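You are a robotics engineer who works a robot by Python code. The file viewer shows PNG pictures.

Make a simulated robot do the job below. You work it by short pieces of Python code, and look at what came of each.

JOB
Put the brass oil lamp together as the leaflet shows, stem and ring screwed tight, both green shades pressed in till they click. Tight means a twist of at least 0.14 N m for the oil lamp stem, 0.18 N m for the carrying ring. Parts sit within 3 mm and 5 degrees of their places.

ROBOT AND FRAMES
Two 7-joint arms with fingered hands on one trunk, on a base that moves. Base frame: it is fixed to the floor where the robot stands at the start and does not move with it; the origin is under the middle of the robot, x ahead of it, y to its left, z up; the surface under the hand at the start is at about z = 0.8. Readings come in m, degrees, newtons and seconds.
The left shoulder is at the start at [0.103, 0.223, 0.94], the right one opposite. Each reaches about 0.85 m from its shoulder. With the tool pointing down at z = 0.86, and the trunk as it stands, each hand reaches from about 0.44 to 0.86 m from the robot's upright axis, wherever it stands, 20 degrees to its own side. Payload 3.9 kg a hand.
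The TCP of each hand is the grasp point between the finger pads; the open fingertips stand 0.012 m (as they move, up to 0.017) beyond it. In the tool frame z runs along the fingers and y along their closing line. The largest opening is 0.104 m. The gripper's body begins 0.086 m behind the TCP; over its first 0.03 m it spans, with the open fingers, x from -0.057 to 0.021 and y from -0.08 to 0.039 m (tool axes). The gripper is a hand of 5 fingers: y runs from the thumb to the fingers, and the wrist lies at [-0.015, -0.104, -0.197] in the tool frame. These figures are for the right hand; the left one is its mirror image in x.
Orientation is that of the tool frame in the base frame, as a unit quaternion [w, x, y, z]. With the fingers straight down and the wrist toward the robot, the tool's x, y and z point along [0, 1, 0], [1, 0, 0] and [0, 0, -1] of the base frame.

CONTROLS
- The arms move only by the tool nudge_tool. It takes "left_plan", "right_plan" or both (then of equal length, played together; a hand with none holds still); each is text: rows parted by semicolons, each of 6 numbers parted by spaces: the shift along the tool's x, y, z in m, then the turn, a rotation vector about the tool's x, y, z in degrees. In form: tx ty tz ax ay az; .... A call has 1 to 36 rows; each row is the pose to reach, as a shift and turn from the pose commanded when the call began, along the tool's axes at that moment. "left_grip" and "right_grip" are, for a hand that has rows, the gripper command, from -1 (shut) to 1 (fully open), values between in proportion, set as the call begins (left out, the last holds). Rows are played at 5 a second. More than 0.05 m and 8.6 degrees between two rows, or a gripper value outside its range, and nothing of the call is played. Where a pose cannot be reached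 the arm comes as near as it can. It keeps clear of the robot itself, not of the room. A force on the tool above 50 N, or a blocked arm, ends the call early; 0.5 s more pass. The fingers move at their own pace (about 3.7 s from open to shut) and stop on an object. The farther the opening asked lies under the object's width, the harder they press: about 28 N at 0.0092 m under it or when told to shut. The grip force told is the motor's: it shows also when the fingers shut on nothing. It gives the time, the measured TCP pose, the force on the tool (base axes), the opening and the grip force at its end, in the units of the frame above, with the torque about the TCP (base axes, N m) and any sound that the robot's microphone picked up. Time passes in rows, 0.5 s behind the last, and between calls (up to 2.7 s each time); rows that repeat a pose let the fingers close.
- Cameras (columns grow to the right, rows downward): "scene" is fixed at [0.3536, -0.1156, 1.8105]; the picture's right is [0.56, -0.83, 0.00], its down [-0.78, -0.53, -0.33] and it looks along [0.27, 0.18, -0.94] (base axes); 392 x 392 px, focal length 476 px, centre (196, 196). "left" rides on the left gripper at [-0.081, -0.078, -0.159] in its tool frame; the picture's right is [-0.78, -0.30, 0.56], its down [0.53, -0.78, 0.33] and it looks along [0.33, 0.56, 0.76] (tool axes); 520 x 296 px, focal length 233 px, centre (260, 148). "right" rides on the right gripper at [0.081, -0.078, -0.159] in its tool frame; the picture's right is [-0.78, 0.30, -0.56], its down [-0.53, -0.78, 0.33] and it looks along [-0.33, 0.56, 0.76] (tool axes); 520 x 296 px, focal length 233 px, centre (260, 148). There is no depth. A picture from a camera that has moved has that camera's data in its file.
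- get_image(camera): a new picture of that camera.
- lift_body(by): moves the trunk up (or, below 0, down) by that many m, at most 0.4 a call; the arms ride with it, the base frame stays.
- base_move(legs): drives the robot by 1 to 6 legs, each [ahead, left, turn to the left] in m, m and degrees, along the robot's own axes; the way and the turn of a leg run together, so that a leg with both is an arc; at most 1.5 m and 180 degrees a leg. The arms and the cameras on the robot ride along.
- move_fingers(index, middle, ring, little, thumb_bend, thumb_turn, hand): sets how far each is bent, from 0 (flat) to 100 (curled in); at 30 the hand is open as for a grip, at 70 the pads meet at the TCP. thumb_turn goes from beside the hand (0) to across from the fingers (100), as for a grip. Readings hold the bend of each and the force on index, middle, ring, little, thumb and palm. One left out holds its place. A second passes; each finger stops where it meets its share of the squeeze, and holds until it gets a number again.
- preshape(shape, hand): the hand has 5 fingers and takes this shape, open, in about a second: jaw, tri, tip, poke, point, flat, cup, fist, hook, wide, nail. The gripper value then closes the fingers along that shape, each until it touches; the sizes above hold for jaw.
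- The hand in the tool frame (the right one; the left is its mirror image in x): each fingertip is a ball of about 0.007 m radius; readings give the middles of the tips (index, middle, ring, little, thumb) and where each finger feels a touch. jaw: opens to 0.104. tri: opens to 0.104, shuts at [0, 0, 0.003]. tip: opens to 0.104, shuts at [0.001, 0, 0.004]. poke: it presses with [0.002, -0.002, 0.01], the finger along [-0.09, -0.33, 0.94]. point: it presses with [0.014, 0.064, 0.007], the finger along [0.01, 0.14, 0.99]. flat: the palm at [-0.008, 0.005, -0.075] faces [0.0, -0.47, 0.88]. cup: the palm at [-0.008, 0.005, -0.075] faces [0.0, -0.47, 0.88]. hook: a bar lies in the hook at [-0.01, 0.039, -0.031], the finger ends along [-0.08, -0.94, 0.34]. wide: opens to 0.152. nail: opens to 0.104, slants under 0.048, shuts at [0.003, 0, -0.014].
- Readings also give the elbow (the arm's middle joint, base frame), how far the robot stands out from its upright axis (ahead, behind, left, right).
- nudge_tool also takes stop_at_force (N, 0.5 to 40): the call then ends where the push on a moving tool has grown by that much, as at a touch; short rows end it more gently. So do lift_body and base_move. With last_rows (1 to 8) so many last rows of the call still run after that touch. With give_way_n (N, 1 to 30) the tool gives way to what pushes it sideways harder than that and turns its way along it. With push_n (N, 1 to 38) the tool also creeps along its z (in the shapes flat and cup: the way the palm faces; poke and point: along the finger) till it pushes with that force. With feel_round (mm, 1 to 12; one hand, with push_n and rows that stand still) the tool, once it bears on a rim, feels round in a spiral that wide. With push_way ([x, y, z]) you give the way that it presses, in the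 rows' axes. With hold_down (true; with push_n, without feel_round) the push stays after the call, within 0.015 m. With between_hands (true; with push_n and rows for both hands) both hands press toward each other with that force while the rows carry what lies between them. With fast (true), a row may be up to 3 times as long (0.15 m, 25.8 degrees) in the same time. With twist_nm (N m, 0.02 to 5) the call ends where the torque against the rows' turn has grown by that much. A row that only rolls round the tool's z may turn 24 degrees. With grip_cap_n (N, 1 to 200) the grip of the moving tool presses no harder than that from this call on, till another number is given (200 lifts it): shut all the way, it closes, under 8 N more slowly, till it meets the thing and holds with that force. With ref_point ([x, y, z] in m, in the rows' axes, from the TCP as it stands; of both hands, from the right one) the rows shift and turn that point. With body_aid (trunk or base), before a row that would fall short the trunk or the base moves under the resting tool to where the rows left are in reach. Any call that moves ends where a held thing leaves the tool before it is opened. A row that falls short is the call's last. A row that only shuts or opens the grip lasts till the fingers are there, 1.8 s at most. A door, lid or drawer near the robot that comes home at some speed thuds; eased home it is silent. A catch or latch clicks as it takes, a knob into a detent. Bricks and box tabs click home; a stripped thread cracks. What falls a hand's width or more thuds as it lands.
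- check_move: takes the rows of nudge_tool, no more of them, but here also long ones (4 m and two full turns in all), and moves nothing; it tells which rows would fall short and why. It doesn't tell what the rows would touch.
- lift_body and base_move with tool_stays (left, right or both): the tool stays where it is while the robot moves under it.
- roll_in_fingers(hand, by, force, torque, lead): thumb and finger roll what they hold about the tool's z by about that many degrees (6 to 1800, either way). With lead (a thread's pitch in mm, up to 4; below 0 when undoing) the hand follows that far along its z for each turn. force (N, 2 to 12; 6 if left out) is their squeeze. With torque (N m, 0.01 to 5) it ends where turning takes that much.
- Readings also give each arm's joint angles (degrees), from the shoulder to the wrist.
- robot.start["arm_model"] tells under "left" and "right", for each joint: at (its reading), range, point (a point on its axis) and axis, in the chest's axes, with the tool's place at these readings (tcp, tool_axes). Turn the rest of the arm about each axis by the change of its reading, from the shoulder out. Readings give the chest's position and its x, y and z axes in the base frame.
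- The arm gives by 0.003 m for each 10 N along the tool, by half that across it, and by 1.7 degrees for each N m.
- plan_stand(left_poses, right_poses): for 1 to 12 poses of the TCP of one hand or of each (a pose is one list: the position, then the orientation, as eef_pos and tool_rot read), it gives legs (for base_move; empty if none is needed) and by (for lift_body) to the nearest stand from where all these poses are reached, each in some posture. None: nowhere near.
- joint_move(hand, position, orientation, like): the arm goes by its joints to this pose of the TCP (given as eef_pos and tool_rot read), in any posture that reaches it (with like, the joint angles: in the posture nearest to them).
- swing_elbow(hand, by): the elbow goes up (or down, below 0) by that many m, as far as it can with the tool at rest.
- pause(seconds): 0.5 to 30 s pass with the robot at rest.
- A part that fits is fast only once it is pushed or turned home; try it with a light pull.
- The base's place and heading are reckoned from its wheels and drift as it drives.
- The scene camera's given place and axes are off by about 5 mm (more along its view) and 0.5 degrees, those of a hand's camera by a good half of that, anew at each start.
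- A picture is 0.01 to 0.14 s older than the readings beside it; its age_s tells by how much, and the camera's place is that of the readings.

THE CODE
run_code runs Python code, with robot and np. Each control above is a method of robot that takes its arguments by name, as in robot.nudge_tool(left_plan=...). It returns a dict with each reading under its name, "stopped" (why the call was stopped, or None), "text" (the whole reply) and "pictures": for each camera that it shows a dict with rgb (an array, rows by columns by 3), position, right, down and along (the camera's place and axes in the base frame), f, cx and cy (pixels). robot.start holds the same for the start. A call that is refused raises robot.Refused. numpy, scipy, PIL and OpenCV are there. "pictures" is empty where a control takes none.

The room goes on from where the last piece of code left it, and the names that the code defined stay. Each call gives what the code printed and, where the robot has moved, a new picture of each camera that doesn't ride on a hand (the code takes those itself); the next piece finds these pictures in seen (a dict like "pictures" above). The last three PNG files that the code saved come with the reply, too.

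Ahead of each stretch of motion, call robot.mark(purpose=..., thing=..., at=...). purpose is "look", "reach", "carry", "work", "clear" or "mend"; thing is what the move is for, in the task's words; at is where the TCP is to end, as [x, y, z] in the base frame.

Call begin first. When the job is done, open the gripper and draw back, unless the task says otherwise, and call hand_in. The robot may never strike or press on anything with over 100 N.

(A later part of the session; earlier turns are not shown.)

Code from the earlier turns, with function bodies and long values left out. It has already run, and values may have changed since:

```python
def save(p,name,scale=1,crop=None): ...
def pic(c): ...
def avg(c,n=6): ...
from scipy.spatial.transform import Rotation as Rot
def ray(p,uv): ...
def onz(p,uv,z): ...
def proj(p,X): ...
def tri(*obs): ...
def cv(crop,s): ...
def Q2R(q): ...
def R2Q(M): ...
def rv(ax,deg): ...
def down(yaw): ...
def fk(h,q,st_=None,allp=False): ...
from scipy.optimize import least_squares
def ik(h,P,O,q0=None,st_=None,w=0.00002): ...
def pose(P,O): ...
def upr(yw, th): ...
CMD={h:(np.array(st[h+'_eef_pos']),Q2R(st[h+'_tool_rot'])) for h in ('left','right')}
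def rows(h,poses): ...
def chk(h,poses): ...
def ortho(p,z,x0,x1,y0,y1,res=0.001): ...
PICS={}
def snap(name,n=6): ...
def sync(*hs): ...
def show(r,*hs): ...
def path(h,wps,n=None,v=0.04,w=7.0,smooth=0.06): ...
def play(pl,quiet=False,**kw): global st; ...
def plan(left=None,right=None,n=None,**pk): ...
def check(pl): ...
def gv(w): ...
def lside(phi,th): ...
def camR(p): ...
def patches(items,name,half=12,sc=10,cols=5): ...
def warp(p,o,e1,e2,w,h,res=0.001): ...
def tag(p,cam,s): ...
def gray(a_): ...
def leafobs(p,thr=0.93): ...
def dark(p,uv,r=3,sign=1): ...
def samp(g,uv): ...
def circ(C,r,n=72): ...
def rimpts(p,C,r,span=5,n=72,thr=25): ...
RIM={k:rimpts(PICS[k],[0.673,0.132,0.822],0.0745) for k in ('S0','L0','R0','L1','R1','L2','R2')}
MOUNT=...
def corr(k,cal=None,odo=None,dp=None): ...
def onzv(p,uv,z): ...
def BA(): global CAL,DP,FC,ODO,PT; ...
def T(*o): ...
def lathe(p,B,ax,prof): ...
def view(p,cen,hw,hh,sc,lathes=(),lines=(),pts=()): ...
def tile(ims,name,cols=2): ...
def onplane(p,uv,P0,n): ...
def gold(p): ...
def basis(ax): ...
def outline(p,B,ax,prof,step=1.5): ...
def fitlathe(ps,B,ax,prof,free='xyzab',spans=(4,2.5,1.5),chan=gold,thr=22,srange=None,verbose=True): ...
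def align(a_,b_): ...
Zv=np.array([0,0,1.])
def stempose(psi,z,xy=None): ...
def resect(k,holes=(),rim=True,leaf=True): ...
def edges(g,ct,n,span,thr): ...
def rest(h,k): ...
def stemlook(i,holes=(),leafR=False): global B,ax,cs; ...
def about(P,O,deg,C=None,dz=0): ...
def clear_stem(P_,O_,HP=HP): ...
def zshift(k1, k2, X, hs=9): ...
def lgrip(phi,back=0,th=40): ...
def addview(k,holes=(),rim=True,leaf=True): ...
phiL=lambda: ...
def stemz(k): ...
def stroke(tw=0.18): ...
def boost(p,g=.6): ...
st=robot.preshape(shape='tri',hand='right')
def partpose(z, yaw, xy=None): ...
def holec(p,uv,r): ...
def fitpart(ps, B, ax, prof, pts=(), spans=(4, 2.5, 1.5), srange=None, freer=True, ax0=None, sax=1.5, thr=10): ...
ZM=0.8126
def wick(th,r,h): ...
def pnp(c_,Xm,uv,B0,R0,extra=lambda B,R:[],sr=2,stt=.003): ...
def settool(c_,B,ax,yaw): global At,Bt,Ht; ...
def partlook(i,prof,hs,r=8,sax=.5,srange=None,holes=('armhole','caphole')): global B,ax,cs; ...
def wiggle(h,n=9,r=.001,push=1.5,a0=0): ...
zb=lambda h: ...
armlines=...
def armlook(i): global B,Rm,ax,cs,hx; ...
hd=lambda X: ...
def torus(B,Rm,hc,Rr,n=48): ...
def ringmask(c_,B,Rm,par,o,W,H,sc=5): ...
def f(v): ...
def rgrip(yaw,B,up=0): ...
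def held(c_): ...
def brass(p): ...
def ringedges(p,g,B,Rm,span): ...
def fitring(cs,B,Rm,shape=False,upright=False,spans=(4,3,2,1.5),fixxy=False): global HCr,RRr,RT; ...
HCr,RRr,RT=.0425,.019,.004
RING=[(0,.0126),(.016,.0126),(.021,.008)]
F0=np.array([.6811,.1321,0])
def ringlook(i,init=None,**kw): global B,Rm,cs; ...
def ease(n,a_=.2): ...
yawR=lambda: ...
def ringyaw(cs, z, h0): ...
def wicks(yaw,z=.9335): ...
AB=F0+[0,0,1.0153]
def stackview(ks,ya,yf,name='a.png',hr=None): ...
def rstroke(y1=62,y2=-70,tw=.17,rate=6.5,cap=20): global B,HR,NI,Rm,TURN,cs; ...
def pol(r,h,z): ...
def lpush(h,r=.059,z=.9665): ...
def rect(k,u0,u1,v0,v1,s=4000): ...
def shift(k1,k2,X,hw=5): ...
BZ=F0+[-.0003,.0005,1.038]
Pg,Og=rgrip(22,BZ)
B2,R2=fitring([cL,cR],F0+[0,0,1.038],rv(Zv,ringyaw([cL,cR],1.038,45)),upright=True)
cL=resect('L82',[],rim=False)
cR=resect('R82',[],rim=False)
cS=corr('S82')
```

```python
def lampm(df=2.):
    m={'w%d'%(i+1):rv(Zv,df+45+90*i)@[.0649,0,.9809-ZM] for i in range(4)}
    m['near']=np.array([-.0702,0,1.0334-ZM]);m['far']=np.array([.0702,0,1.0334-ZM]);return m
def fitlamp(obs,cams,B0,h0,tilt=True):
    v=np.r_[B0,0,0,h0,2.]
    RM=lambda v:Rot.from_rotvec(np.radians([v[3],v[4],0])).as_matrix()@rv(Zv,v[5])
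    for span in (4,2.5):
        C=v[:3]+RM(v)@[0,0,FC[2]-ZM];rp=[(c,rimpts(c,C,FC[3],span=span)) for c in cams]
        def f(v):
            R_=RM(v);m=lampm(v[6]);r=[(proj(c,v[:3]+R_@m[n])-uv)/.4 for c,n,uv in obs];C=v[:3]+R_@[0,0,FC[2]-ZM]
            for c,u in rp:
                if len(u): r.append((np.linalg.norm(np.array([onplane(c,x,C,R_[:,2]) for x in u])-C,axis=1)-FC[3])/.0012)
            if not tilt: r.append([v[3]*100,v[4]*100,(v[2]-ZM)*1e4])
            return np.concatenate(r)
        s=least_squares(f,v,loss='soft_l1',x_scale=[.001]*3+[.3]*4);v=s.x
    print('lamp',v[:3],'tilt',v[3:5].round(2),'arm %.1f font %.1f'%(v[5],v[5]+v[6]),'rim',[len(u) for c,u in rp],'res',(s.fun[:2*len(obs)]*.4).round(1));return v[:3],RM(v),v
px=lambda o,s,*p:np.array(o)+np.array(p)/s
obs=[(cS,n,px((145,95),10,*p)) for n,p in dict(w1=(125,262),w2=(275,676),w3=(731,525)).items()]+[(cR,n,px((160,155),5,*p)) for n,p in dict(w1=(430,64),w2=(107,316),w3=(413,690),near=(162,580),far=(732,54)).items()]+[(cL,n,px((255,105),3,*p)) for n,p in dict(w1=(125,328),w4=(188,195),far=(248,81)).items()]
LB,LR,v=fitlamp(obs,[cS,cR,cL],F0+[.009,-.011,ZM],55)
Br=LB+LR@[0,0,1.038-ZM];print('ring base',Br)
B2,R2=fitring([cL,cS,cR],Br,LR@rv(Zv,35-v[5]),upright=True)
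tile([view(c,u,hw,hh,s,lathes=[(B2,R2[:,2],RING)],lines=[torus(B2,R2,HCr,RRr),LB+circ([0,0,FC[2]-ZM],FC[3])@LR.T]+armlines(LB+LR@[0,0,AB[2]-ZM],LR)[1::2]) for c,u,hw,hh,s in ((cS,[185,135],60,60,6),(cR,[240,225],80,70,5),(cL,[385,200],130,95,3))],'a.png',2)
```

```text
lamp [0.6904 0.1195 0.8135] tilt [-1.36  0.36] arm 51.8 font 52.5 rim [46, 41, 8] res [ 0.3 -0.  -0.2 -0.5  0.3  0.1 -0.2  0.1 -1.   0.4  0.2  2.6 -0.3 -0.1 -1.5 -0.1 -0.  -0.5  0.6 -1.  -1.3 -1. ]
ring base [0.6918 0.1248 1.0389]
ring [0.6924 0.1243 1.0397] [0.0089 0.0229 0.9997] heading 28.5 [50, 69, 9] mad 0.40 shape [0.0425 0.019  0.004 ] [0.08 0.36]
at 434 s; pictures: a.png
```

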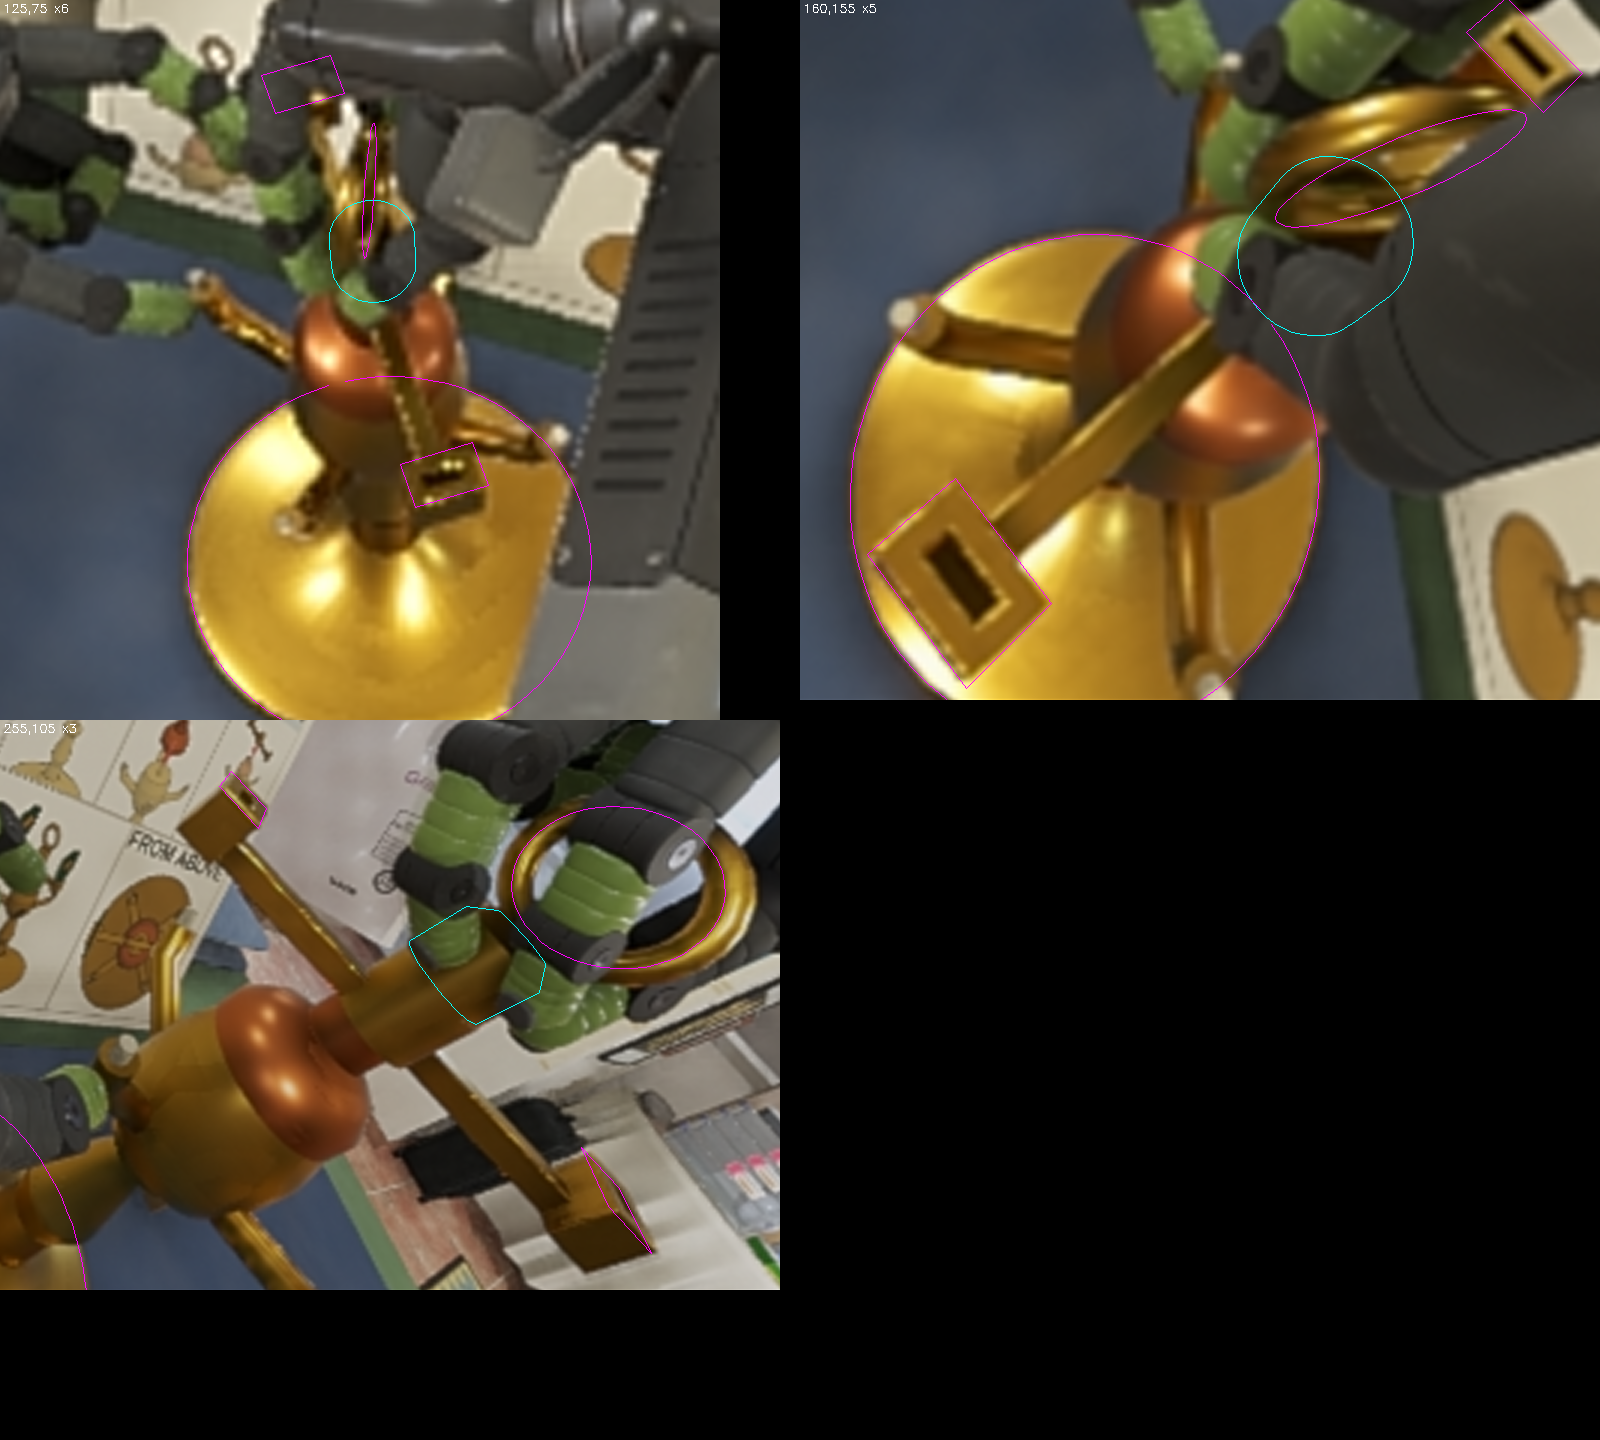

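```python
rest('right','R82');P,O=CMD['right']
C=np.array([.692,.1245,0])
P1,O1=about(P,O,-5,C);P1=P1+[-.002,-.0065,-.0008]
robot.mark(purpose='mend',thing='oil lamp, set flat again',at=list(P1))
play(plan(right=[(P1,O1)],n=4));print(st['right_fingertips'])
snap('L83');snap('R83');snap('S83')
RIM['R83']=np.zeros((0,2))
cL=resect('L83',[],rim=False);cR=resect('R83',[],rim=False);cS=corr('S83')
LB0=np.r_[LB[:2],ZM];LR0=rv(Zv,51.8)
B2,R2=fitring([cL,cS,cR],LB0+[0,0,1.038-ZM],rv(Zv,29),upright=False)
tile([view(c,u,hw,hh,s,lathes=[(B2,R2[:,2],RING)],lines=[torus(B2,R2,HCr,RRr),LB0+circ([0,0,FC[2]-ZM],FC[3])]+armlines(LB0+[0,0,AB[2]-ZM],LR0)[1::2]) for c,u,hw,hh,s in ((cS,[185,135],60,60,6),(cR,[240,225],80,70,5),(cL,[385,200],130,95,3))],'a.png',2)
```

```text
t 435.3 stopped: None
  >> right joints allow a turn about the tool's z of: [120.0, 0.0]
  right pos [0.6795, 0.1221, 1.0533] F [3.1, -5.3, 3.3] T [0.03, 0.33, -0.02] w 0.0109 g 27.9 ff [1.2, 11.7, 23.7, 0.0, 24.2, 0.1] bend [75.0, 66.0, 100.0, 100.0, 62.0, 100.0] q [102.8, 12.1, -78.7, 30.2, 120.4, -87.2, -36.7]
    right_touch [[0.0013, -0.0054, -0.0027], [-0.0086, 0.0108, 0.0022], [-0.0223, 0.0089, -0.0371], None, [-0.0055, -0.0114, 0.0007]]
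    right joints allow a turn about the tool's z of [120.0, 0.0]
   off right [-0.0008 -0.002   0.0001] [-0.44  0.83  0.32]
[[0.0062, -0.0064, -0.003], [-0.0065, 0.0137, 0.0031], [-0.0254, -0.0025, -0.065], [-0.0374, -0.006, -0.0703], [-0.0019, -0.0137, 0.0019]]
L83 13 0  resect L83 [ 1.31  0.98  1.95 -0.01 -0.07  0.04] mad 0.12
R83 0 0  resect R83 [0. 0. 0. 0. 0. 0.] mad 0.00
ring [0.691  0.1209 1.0381] [ 0.0384 -0.0325  0.9987] heading 24.2 [66, 79, 43] mad 0.48 shape [0.0425 0.019  0.004 ] [ 0.13 -0.2 ]
at 435 s; pictures: scene, a.png
```

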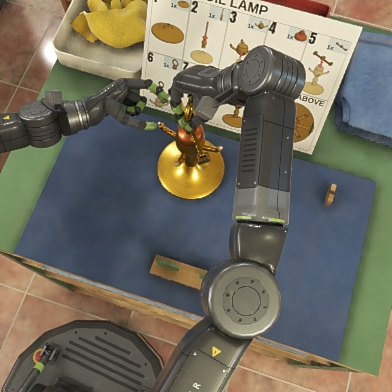

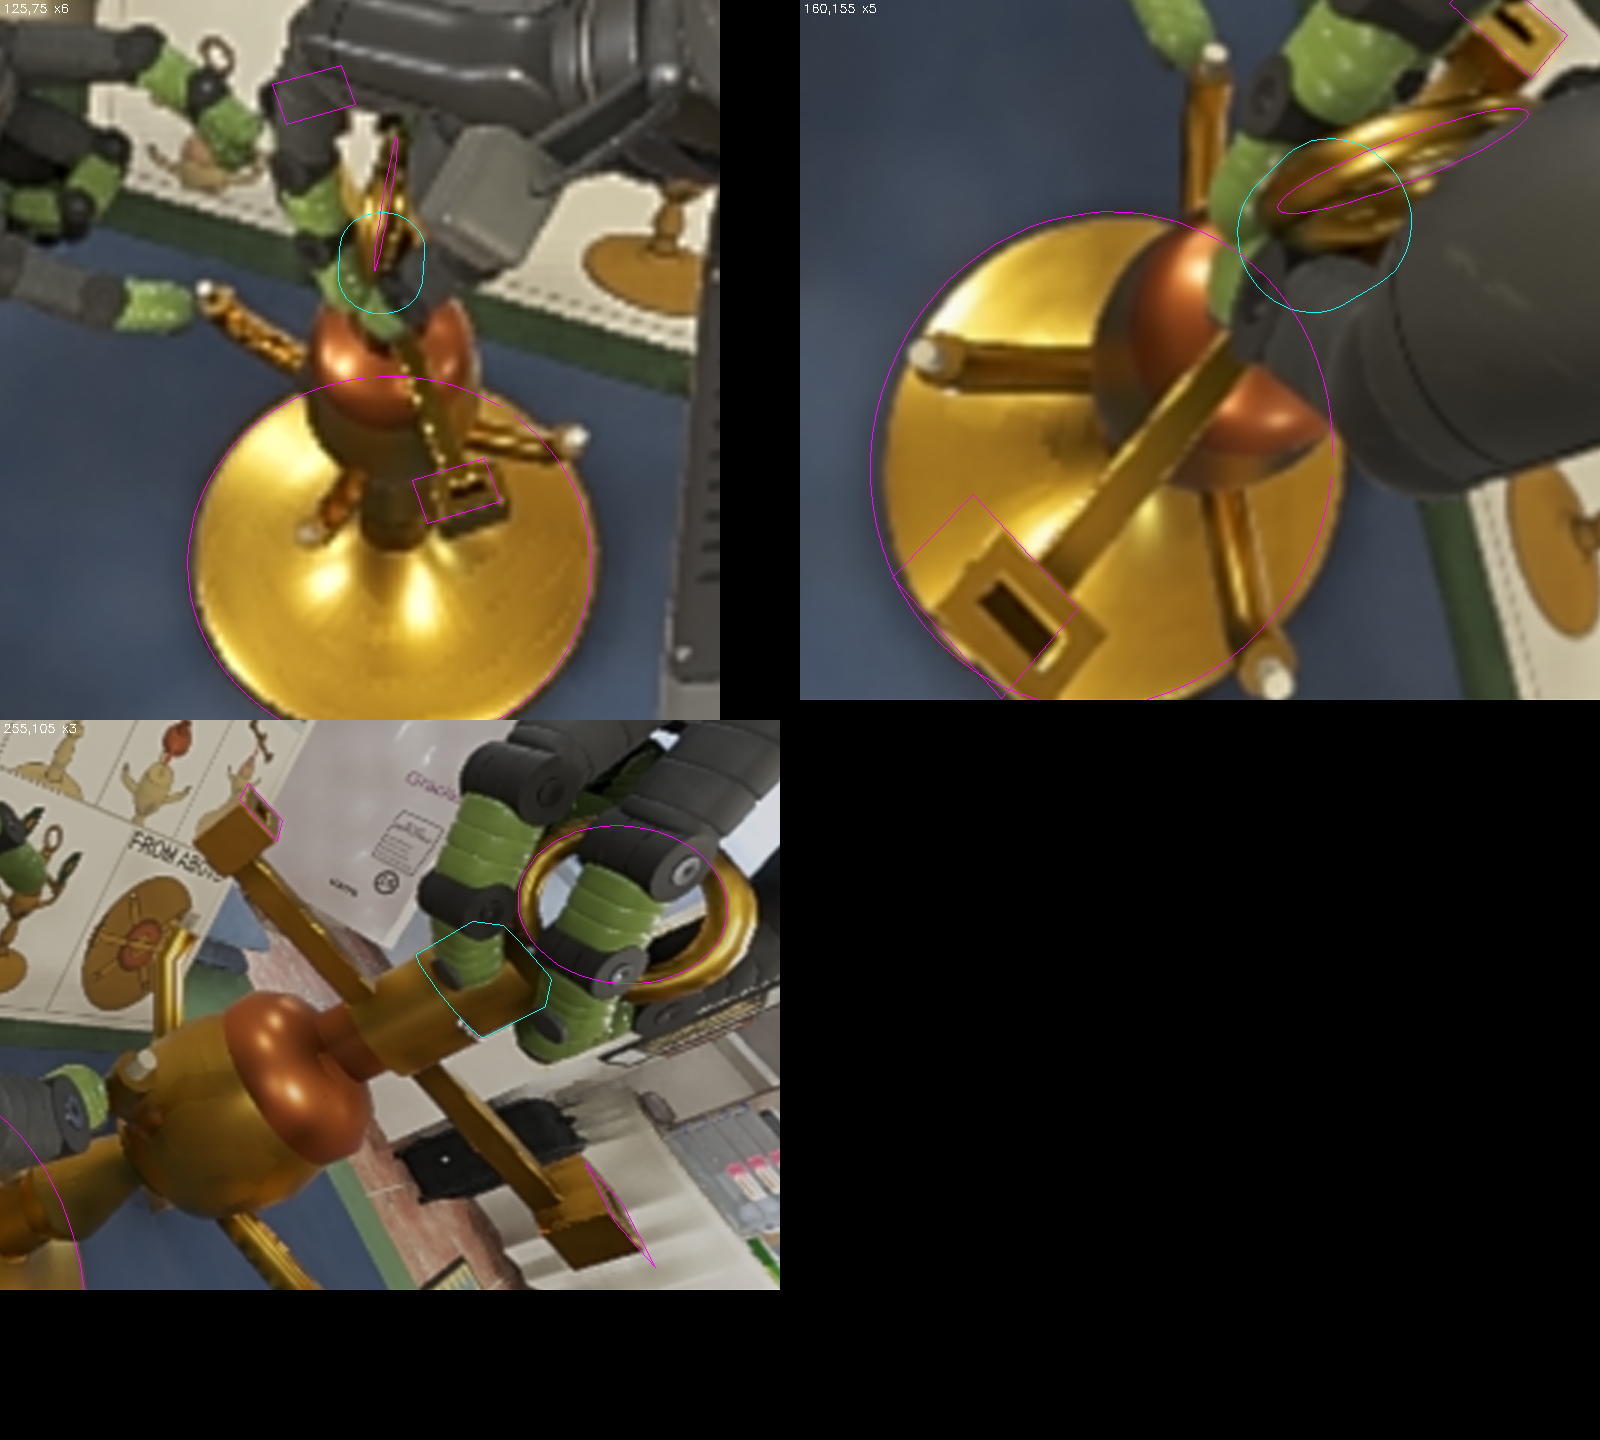

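```python
P,O=CMD['right']
play({'right':[(P,O)]},right_grip=gv(.05));print(st['right_fingertips'])
snap('L84');snap('R84');snap('S84')
cL=resect('L84',[],rim=False);cR=resect('R84',[],rim=False);cS=corr('S84')
tile([view(cS,[185,135],40,40,10),view(cR,[240,225],80,70,5),view(cL,[385,200],130,95,3)],'a.png',2)
```

```text
t 437.9 stopped: None
  >> right joints allow a turn about the tool's z of: [120.0, 0.0]
  right pos [0.6805, 0.1226, 1.053] F [2.2, -2.5, 0.0] T [0.02, 0.06, -0.05] w 0.0509 g 0.1 ff [0.0, 0.1, 2.4, 0.0, 0.0, 0.1] bend [51.0, 51.0, 92.0, 97.0, 50.0, 100.0] q [102.8, 12.0, -78.6, 29.5, 120.4, -87.7, -36.8]
    right_mean force [2.46, -0.9, 0.99]
    right_touch [None, None, [-0.022, 0.0103, -0.0339], None, None]
    right joints allow a turn about the tool's z of [120.0, 0.0]
   off right [ 0.0002 -0.0015 -0.0002] [-0.31  1.17  0.07]
[[0.01, 0.0329, 0.0033], [-0.0088, 0.0321, 0.0036], [-0.0245, -0.0074, -0.0499], [-0.0366, -0.0078, -0.0622], [-0.0001, -0.0331, 0.0032]]
L84 13 0  resect L84 [ 1.31  1.06  1.84 -0.02 -0.07  0.02] mad 0.15
R84 0 0  resect R84 [0. 0. 0. 0. 0. 0.] mad 0.00
at 438 s; pictures: scene, a.png
```

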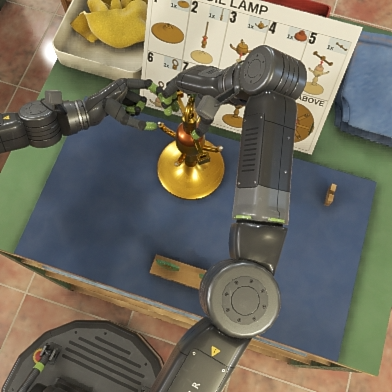

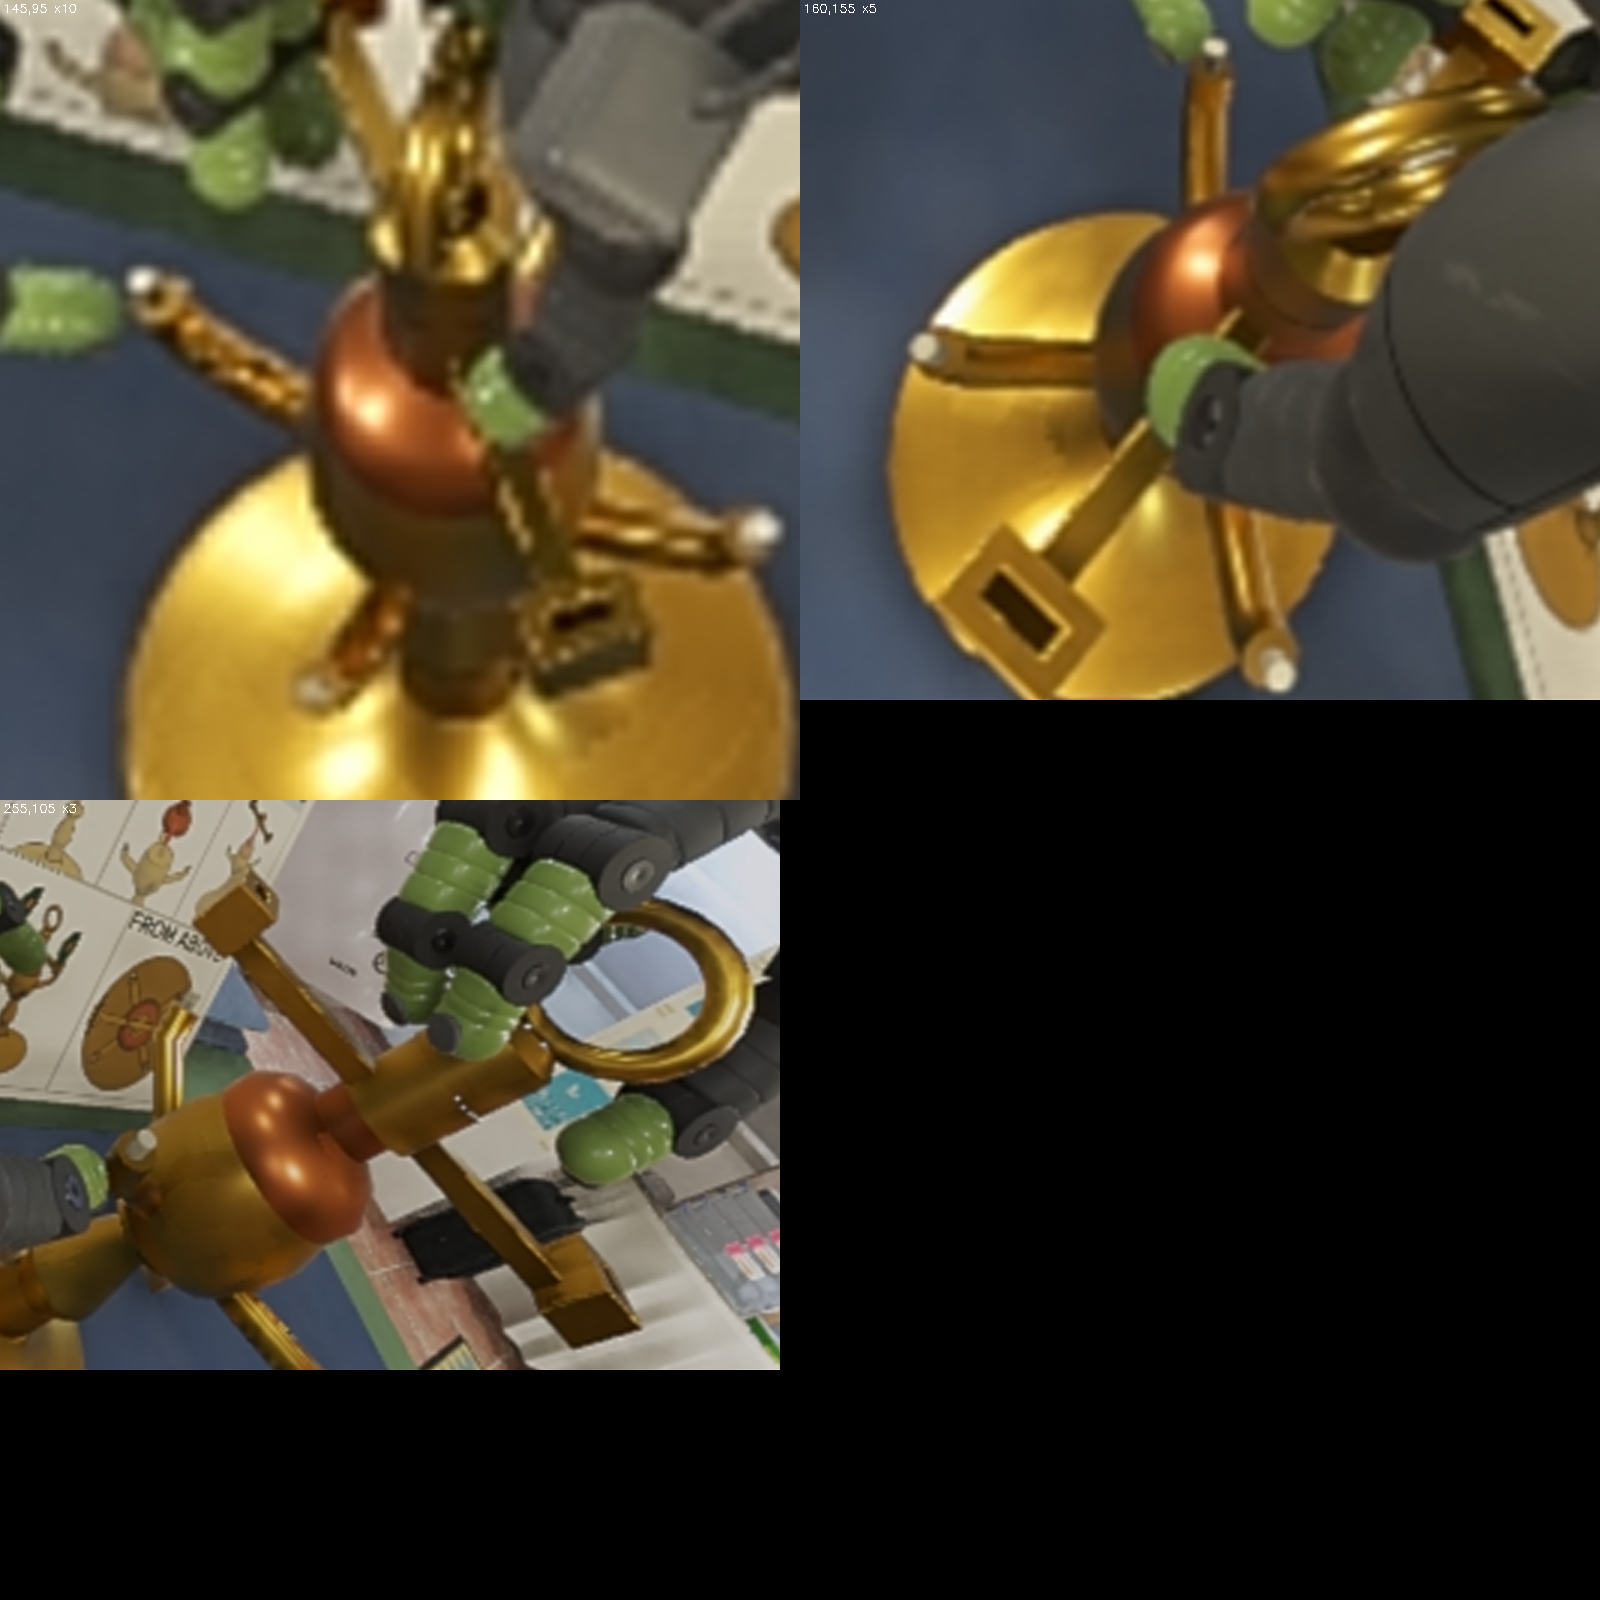

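```python
obs=[(cS,n,px((145,95),10,*p)) for n,p in dict(w1=(141,282),w2=(315,690),w3=(763,529),near=(584,617)).items()]+[(cR,n,px((160,155),5,*p)) for n,p in dict(w1=(415,47),w2=(125,348),w3=(479,676),near=(221,610),far=(713,14)).items()]+[(cL,n,px((255,105),3,*p)) for n,p in dict(w1=(146,340),w4=(189,199),far=(260,89)).items()]
LB,LR,v=fitlamp(obs,[cS,cR,cL],np.array([.691,.118,ZM]),55)
LB,LR,v=fitlamp([o for o in obs if o[0] is not cR],[cS,cL],np.array([.691,.118,ZM]),55,tilt=False)
B2,R2=fitring([cL,cS],LB+[0,0,1.038-ZM],rv(Zv,20),upright=False)
B2,R2=fitring([cL,cS,cR],B2,R2,upright=False)
tile([view(c,u,hw,hh,s,lathes=[(B2,R2[:,2],RING)],lines=[torus(B2,R2,HCr,RRr),LB+circ([0,0,FC[2]-ZM],FC[3])@LR.T]+armlines(LB+LR@[0,0,AB[2]-ZM],LR)[1::2]) for c,u,hw,hh,s in ((cS,[185,125],50,50,7),(cR,[250,215],80,70,5),(cL,[385,200],130,95,3))],'a.png',2)
```

```text
lamp [0.6936 0.1184 0.8119] tilt [ 0.16 -0.1 ] arm 53.6 font 55.2 rim [61, 43, 12] res [ 0.9 -0.   0.3  0.   0.7 -0.2  0.5 -0.7 -0.3  0.3 -0.1  0.1  0.  -0.3 -0.2 -0.3 -0.3  0.1 -0.2 -0.3  1.5 -1.4  0.   0.3]
lamp [0.6928 0.1185 0.8126] tilt [-0. -0.] arm 53.5 font 55.5 rim [60, 12] res [ 0.4 -0.   0.  -0.1  0.3 -0.5 -0.  -1.   0.1 -0.   1.6 -1.6  0.1 -0.2]
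ring [0.6914 0.1205 1.0382] [ 0.0133 -0.0475  0.9988] heading 19.9 [84, 64] mad 0.42 shape [0.0425 0.019  0.004 ] [-0.14 -0.28]
ring [0.692  0.1203 1.0385] [ 0.0022 -0.0484  0.9988] heading 21.9 [81, 66, 45] mad 0.54 shape [0.0425 0.019  0.004 ] [-0.08  0.18]
at 438 s; pictures: a.png
```

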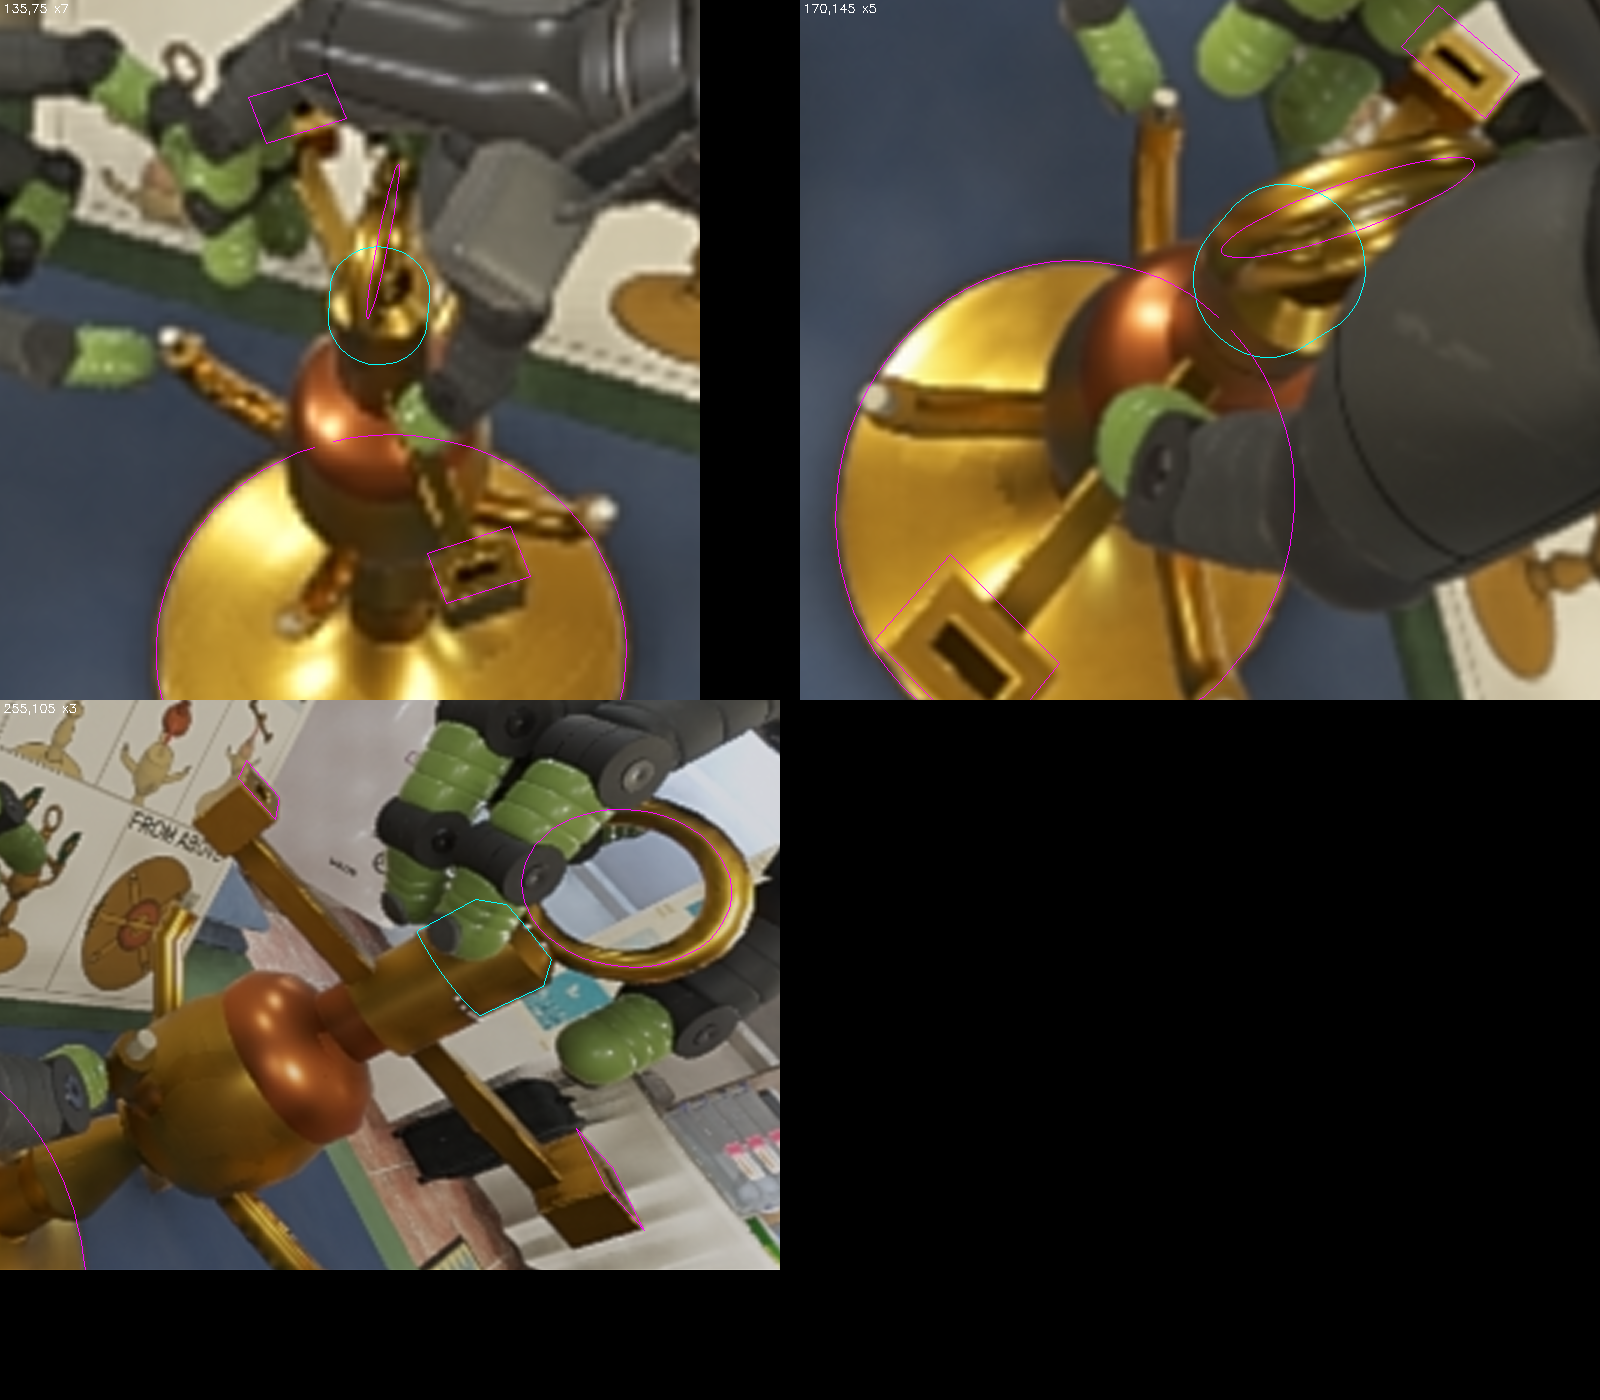

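```python
F0OLD=F0.copy();FCOLD=FC.copy()
F0=np.array([.6927,.119,0]);FC[:2]=F0[:2];AB=np.r_[F0[:2],AB[2]]
def camof(h,P,O):
    Rm=O@MOUNT[h][1];return dict(position=P+O@MOUNT[h][0],right=Rm[:,0],down=Rm[:,1],along=Rm[:,2],f=233,cx=260,cy=148)
for P_,ph,th in (([.685,.245,.985],-80,10),([.67,.24,.99],-85,10),([.68,.24,1.0],-82,8)):
    c=camof('left',np.array(P_),lside(ph,th));print(P_,ph,c['position'].round(3),[proj(c,pol(.07,h,z)).round() for h in (53,233,38,218) for z in (1.033,1.11)])
for h in (53.5,38):
    for r in (.07,-.07):
        for z in (1.075,1.11,1.16):
            q=ik('right',pol(r,h,z),down(h));print(h,r,z,q)
```

```text
[0.685, 0.245, 0.985] -80 [0.583 0.372 1.093] [array([333., 145.]), array([403.,  95.]), array([419., 239.]), array([500., 206.]), array([335., 141.]), array([400.,  93.]), array([422., 250.]), array([511., 216.])]
[0.67, 0.24, 0.99] -85 [0.58  0.375 1.098] [array([317., 131.]), array([381.,  80.]), array([397., 215.]), array([468., 181.]), array([319., 127.]), array([379.,  79.]), array([400., 225.]), array([477., 190.])]
[0.68, 0.24, 1.0] -82 [0.582 0.374 1.103] [array([315., 148.]), array([379., 101.]), array([394., 237.]), array([466., 205.]), array([317., 144.]), array([377.,  99.]), array([396., 247.]), array([474., 215.])]
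53.5 0.07 1.075 (array([108.9645,   6.7575, -88.2755,  35.5376, 104.4189, -67.4186, -14.5335]), np.float64(1.3024242515382121e-05))
53.5 0.07 1.11 (array([112.1615,   2.8833, -87.8637,  27.1248, 106.7299, -71.4626, -18.2427]), np.float64(7.834972762456339e-06))
53.5 0.07 1.16 (array([116.7996,  -6.3332, -87.0204,   7.3596, 109.521 , -77.6771, -27.0518]), np.float64(0.0049542138873376156))
53.5 -0.07 1.075 (array([107.2985,  36.9483, -81.8199,  81.1648,  96.0242, -69.9656,   2.7204]), np.float64(2.0795866296556818e-05))
53.5 -0.07 1.11 (array([111.0508,  35.2754, -81.5777,  77.5637,  98.6572, -73.0546,   1.5382]), np.float64(1.9489013466930326e-05))
53.5 -0.07 1.16 (array([116.3242,  32.1908, -81.4226,  70.9102, 102.1284, -77.5436,  -0.7125]), np.float64(1.7573314421110827e-05))
38 0.07 1.075 (array([110.4784,   8.5286, -92.3249,  40.5606,  96.901 , -64.878 ,   5.2398]), np.float64(2.0776656148355774e-05))
38 0.07 1.11 (array([113.5031,   5.4071, -92.1221,  33.6692,  99.8203, -68.2471,   1.4977]), np.float64(1.7909681510023376e-05))
38 0.07 1.16 (array([117.4339,  -6.6505, -92.1232,   7.9161, 105.5931, -75.2459, -11.7628]), np.float64(0.000276527481627961))
38 -0.07 1.075 (array([107.1961,  36.067 , -80.6379,  88.9527,  83.3474, -73.5468,  27.2385]), np.float64(2.5268698457863547e-05))
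38 -0.07 1.11 (array([111.7474,  34.6542, -81.3318,  85.4725,  87.156 , -75.5208,  25.5047]), np.float64(2.3963579301636467e-05))
38 -0.07 1.16 (array([117.9063,  32.0046, -82.3181,  79.135 ,  92.202 , -78.5131,  22.4295]), np.float64(2.2071420247552187e-05))
at 438 s; pictures: none, as the robot has not moved
```

```python
rest('right','R84');rest('left','L84');CMD['right']=(CMD['right'][0]+[0,0,.0008],CMD['right'][1])
BZ=F0+[-.0003,.0005,1.038]
Pg,Og=rgrip(62,BZ)
pl=plan(right=[(Pg,Og)],left=[(np.array([.68,.24,.99]),lside(-80,10))],n=6)
if check(pl):
    robot.mark(purpose='mend',thing='carrying ring',at=list(Pg))
    play(pl)
    snap('L85');snap('R85');snap('S85')
    cL=resect('L85',[],rim=False);cR=resect('R85',[],rim=False);cS=corr('S85');print((cR['tP']-Pg)*1e3)
    B2,R2=fitring([cL,cS,cR],BZ,rv(Zv,21),upright=True)
    tile([view(c,u,hw,hh,s,lathes=[(B2,R2[:,2],RING)],lines=[torus(B2,R2,HCr,RRr),circ(FC[:3],FC[3])]+armlines(AB,rv(Zv,53.5))[1::2],pts=wicks(55.5)) for c,u,hw,hh,s in ((cS,[185,135],60,60,6),(cR,[250,215],90,80,4.5),(cL,[360,200],130,95,3))],'a.png',2)
```

```text
6 rows: every row is in reach
t 440.3 stopped: None
  >> left joints allow a turn about the tool's z of: [70.0, -30.0]
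  >> right joints allow a turn about the tool's z of: [110.0, -20.0]
  left pos [0.681, 0.2379, 0.9893] F [-0.8, -0.1, 0.3] T [0.02, -0.03, 0.01] w 0.0501 g 0.1 ff [0.1, 0.1, 0.1, 0.1, 0.0, 0.0] bend [50.0, 51.0, 95.0, 96.0, 52.0, 100.0] q [86.5, 38.9, -96.8, 78.9, 18.1, 12.7, 149.6]
    left joints allow a turn about the tool's z of [70.0, -30.0]
  right pos [0.6898, 0.1248, 1.0477] F [0.1, 0.4, -0.2] T [0.01, 0.01, 0.01] w 0.0509 g 0.1 ff [0.0, 0.0, 0.0, 0.1, 0.1, 0.0] bend [51.0, 51.0, 95.0, 96.0, 50.0, 100.0] q [101.9, 19.5, -80.0, 45.7, 115.7, -75.4, -20.7]
    right joints allow a turn about the tool's z of [110.0, -20.0]
   off left [ 0.001  -0.0021 -0.0007] [-0.11  0.16 -0.08]
   off right [-0.0036  0.0058 -0.005 ] [-0.15 -1.04  0.57]
L85 13 0  resect L85 [ 0.91  1.09  1.6   0.01 -0.06  0.05] mad 0.12
R85 0 0  resect R85 [0. 0. 0. 0. 0. 0.] mad 0.00
[-4.9237  5.7288 -4.6153]
ring [0.692  0.1194 1.0382] [0. 0. 1.] heading 15.4 [128, 22, 40] mad 0.47 shape [0.0425 0.019  0.004 ] [-0.49 -0.04]
at 440 s; pictures: scene, a.png
```

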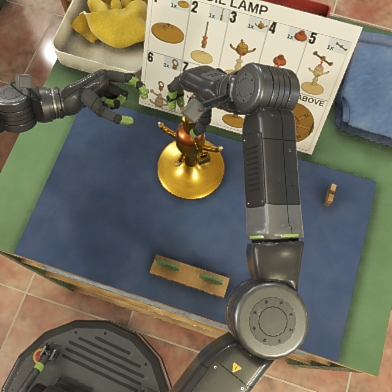

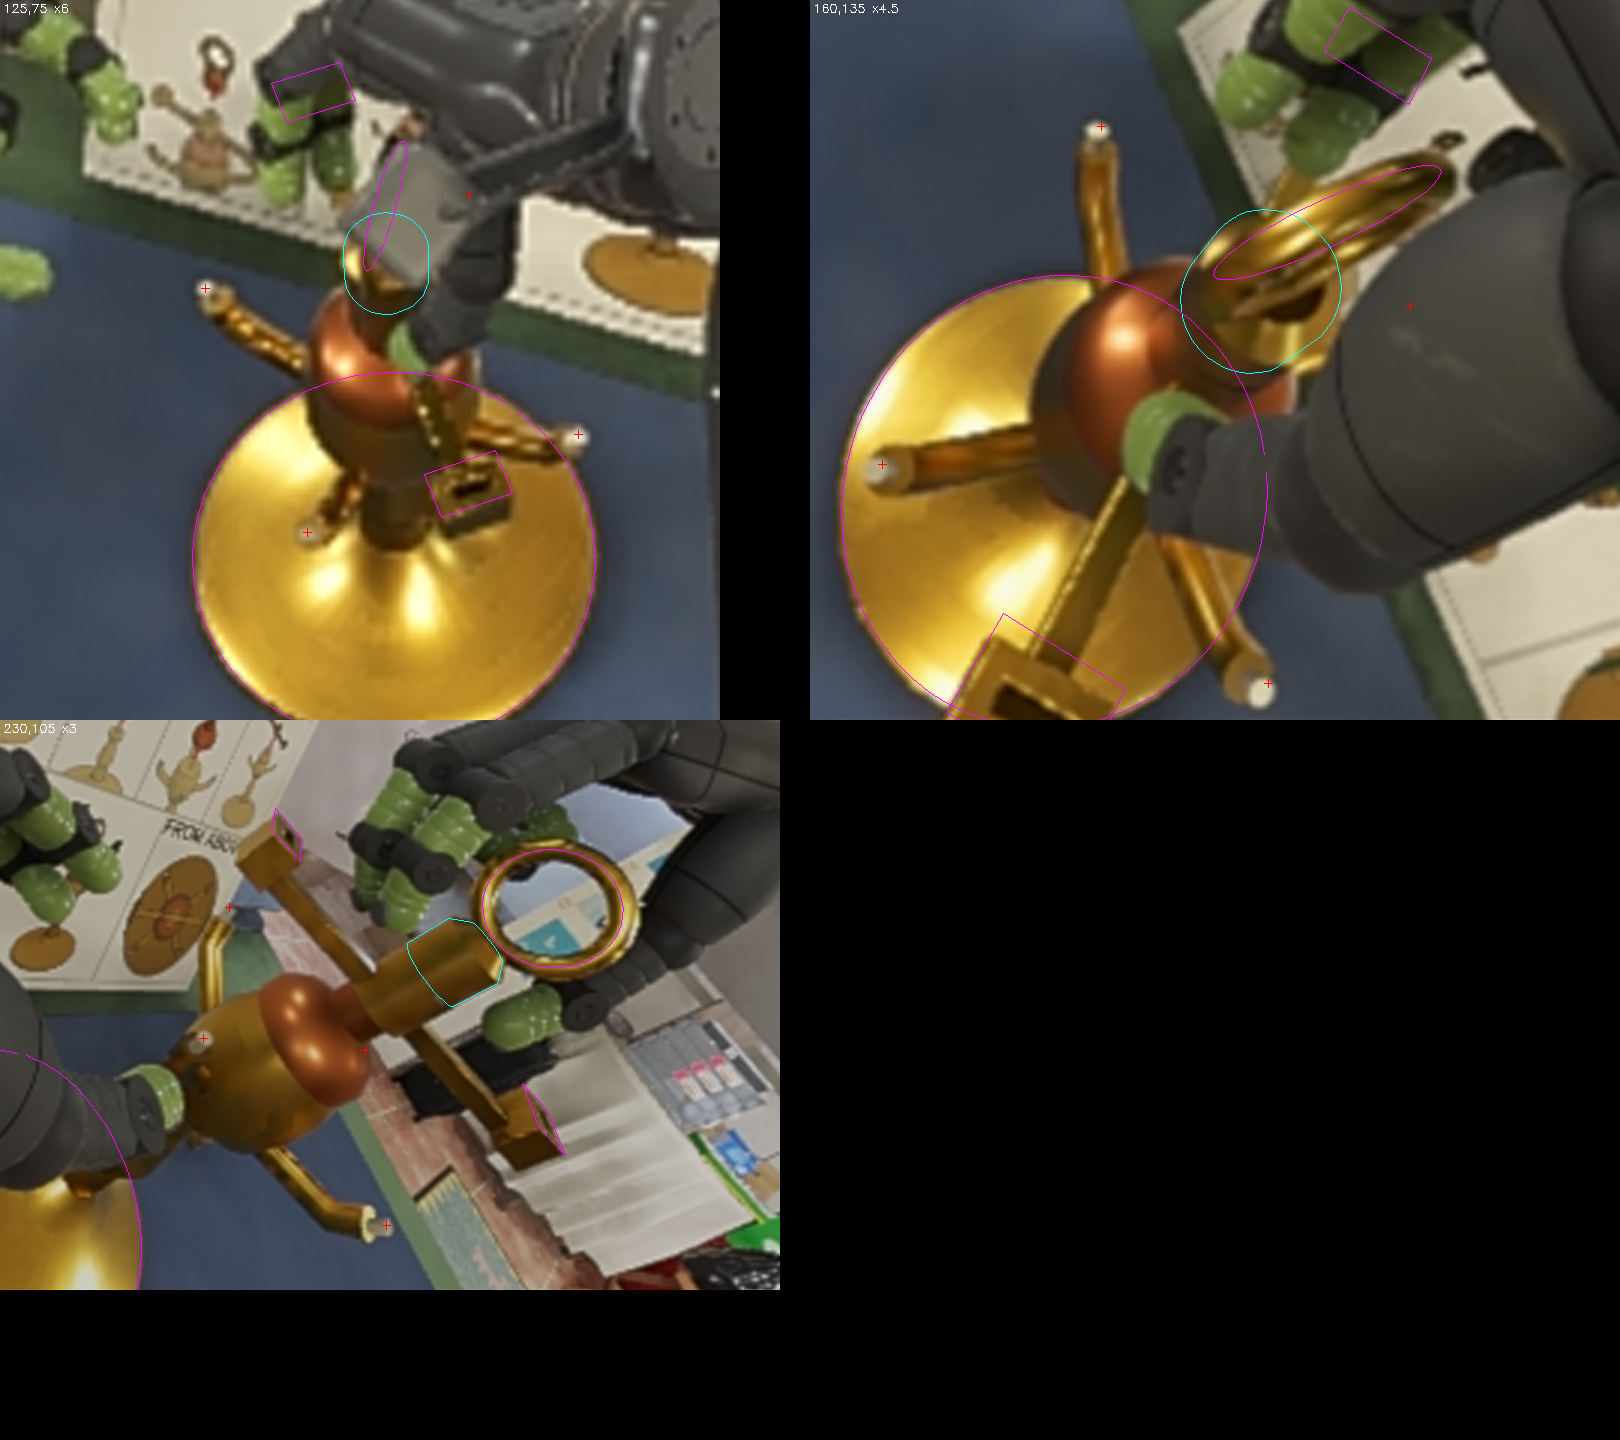

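```python
F0=np.array([.6925,.1188,0]);FC[:2]=[.6929,.1184];AB=np.r_[F0[:2],AB[2]]
snap('R86');c_=resect('R86',[]);rest('right','R86')
BZ=np.array([.6922,.1192,1.038]);Pg,Og=rgrip(55,BZ);print((c_['tP']-Pg)*1e3)
play(plan(right=[(Pg,Og)],n=4),right_grip=gv(.036))
snap('R87');c_=resect('R87',[]);print((c_['tP']-Pg)*1e3)
```

```text
R86 0 43  resect R86 [ 1.03  0.17  0.89  0.02 -0.06  0.  ] mad 0.32
[-3.62    6.3161 -3.7239]
t 441.6 stopped: None
  >> right joints allow a turn about the tool's z of: [100.0, -20.0]
  right pos [0.6945, 0.1185, 1.0534] F [-0.2, -0.2, 0.4] T [-0.04, -0.04, -0.02] w 0.0338 g 0.1 ff [0.0, 0.1, 0.0, 0.1, 0.0, 0.0] bend [56.0, 57.0, 95.0, 96.0, 57.0, 100.0] q [102.6, 22.7, -81.0, 51.2, 113.1, -71.3, -11.3]
    right joints allow a turn about the tool's z of [100.0, -20.0]
   off right [ 0.0014 -0.      0.0007] [ 0.1  -0.41 -0.05]
R87 3 46  resect R87 [-0.67 -1.09  1.51 -0.05  0.04 -0.04] mad 0.42
[1.1207 0.5693 2.213 ]
at 442 s; pictures: scene
```

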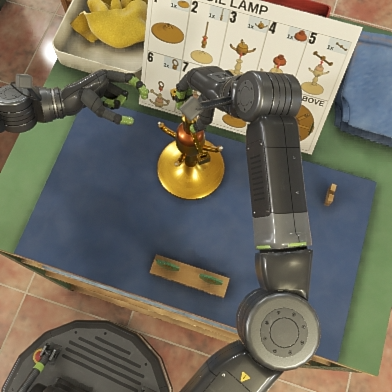

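```python
rest('right','R87')
play({'right':[(Pg,Og)]*7},right_grip=-1);print(st['right_fingertips'])
```

```text
t 443.4 stopped: None
  >> right joints allow a turn about the tool's z of: [110.0, -30.0]
  right pos [0.6909, 0.1196, 1.0517] F [-0.2, 0.7, 0.2] T [-0.02, -0.01, 0.04] w 0.0154 g 28.0 ff [15.6, 16.1, 0.1, 0.0, 25.7, 0.0] bend [65.0, 64.0, 100.0, 100.0, 61.0, 100.0] q [102.6, 23.1, -81.3, 52.1, 112.8, -71.3, -10.2]
    right_mean force [-0.92, 0.2, 0.26]
    right_touch [[0.0059, 0.0099, 0.0033], [-0.0061, 0.0121, 0.0034], None, None, [0.0001, -0.0134, 0.0019]]
    right joints allow a turn about the tool's z of [110.0, -30.0]
   off right [-0.0022  0.0011 -0.001 ] [-0.29  0.09 -0.43]
[[0.009, 0.0131, 0.0041], [-0.0069, 0.0157, 0.003], [-0.0252, -0.0071, -0.0628], [-0.0368, -0.0067, -0.0687], [0.0002, -0.0181, 0.0025]]
at 443 s; pictures: scene
```

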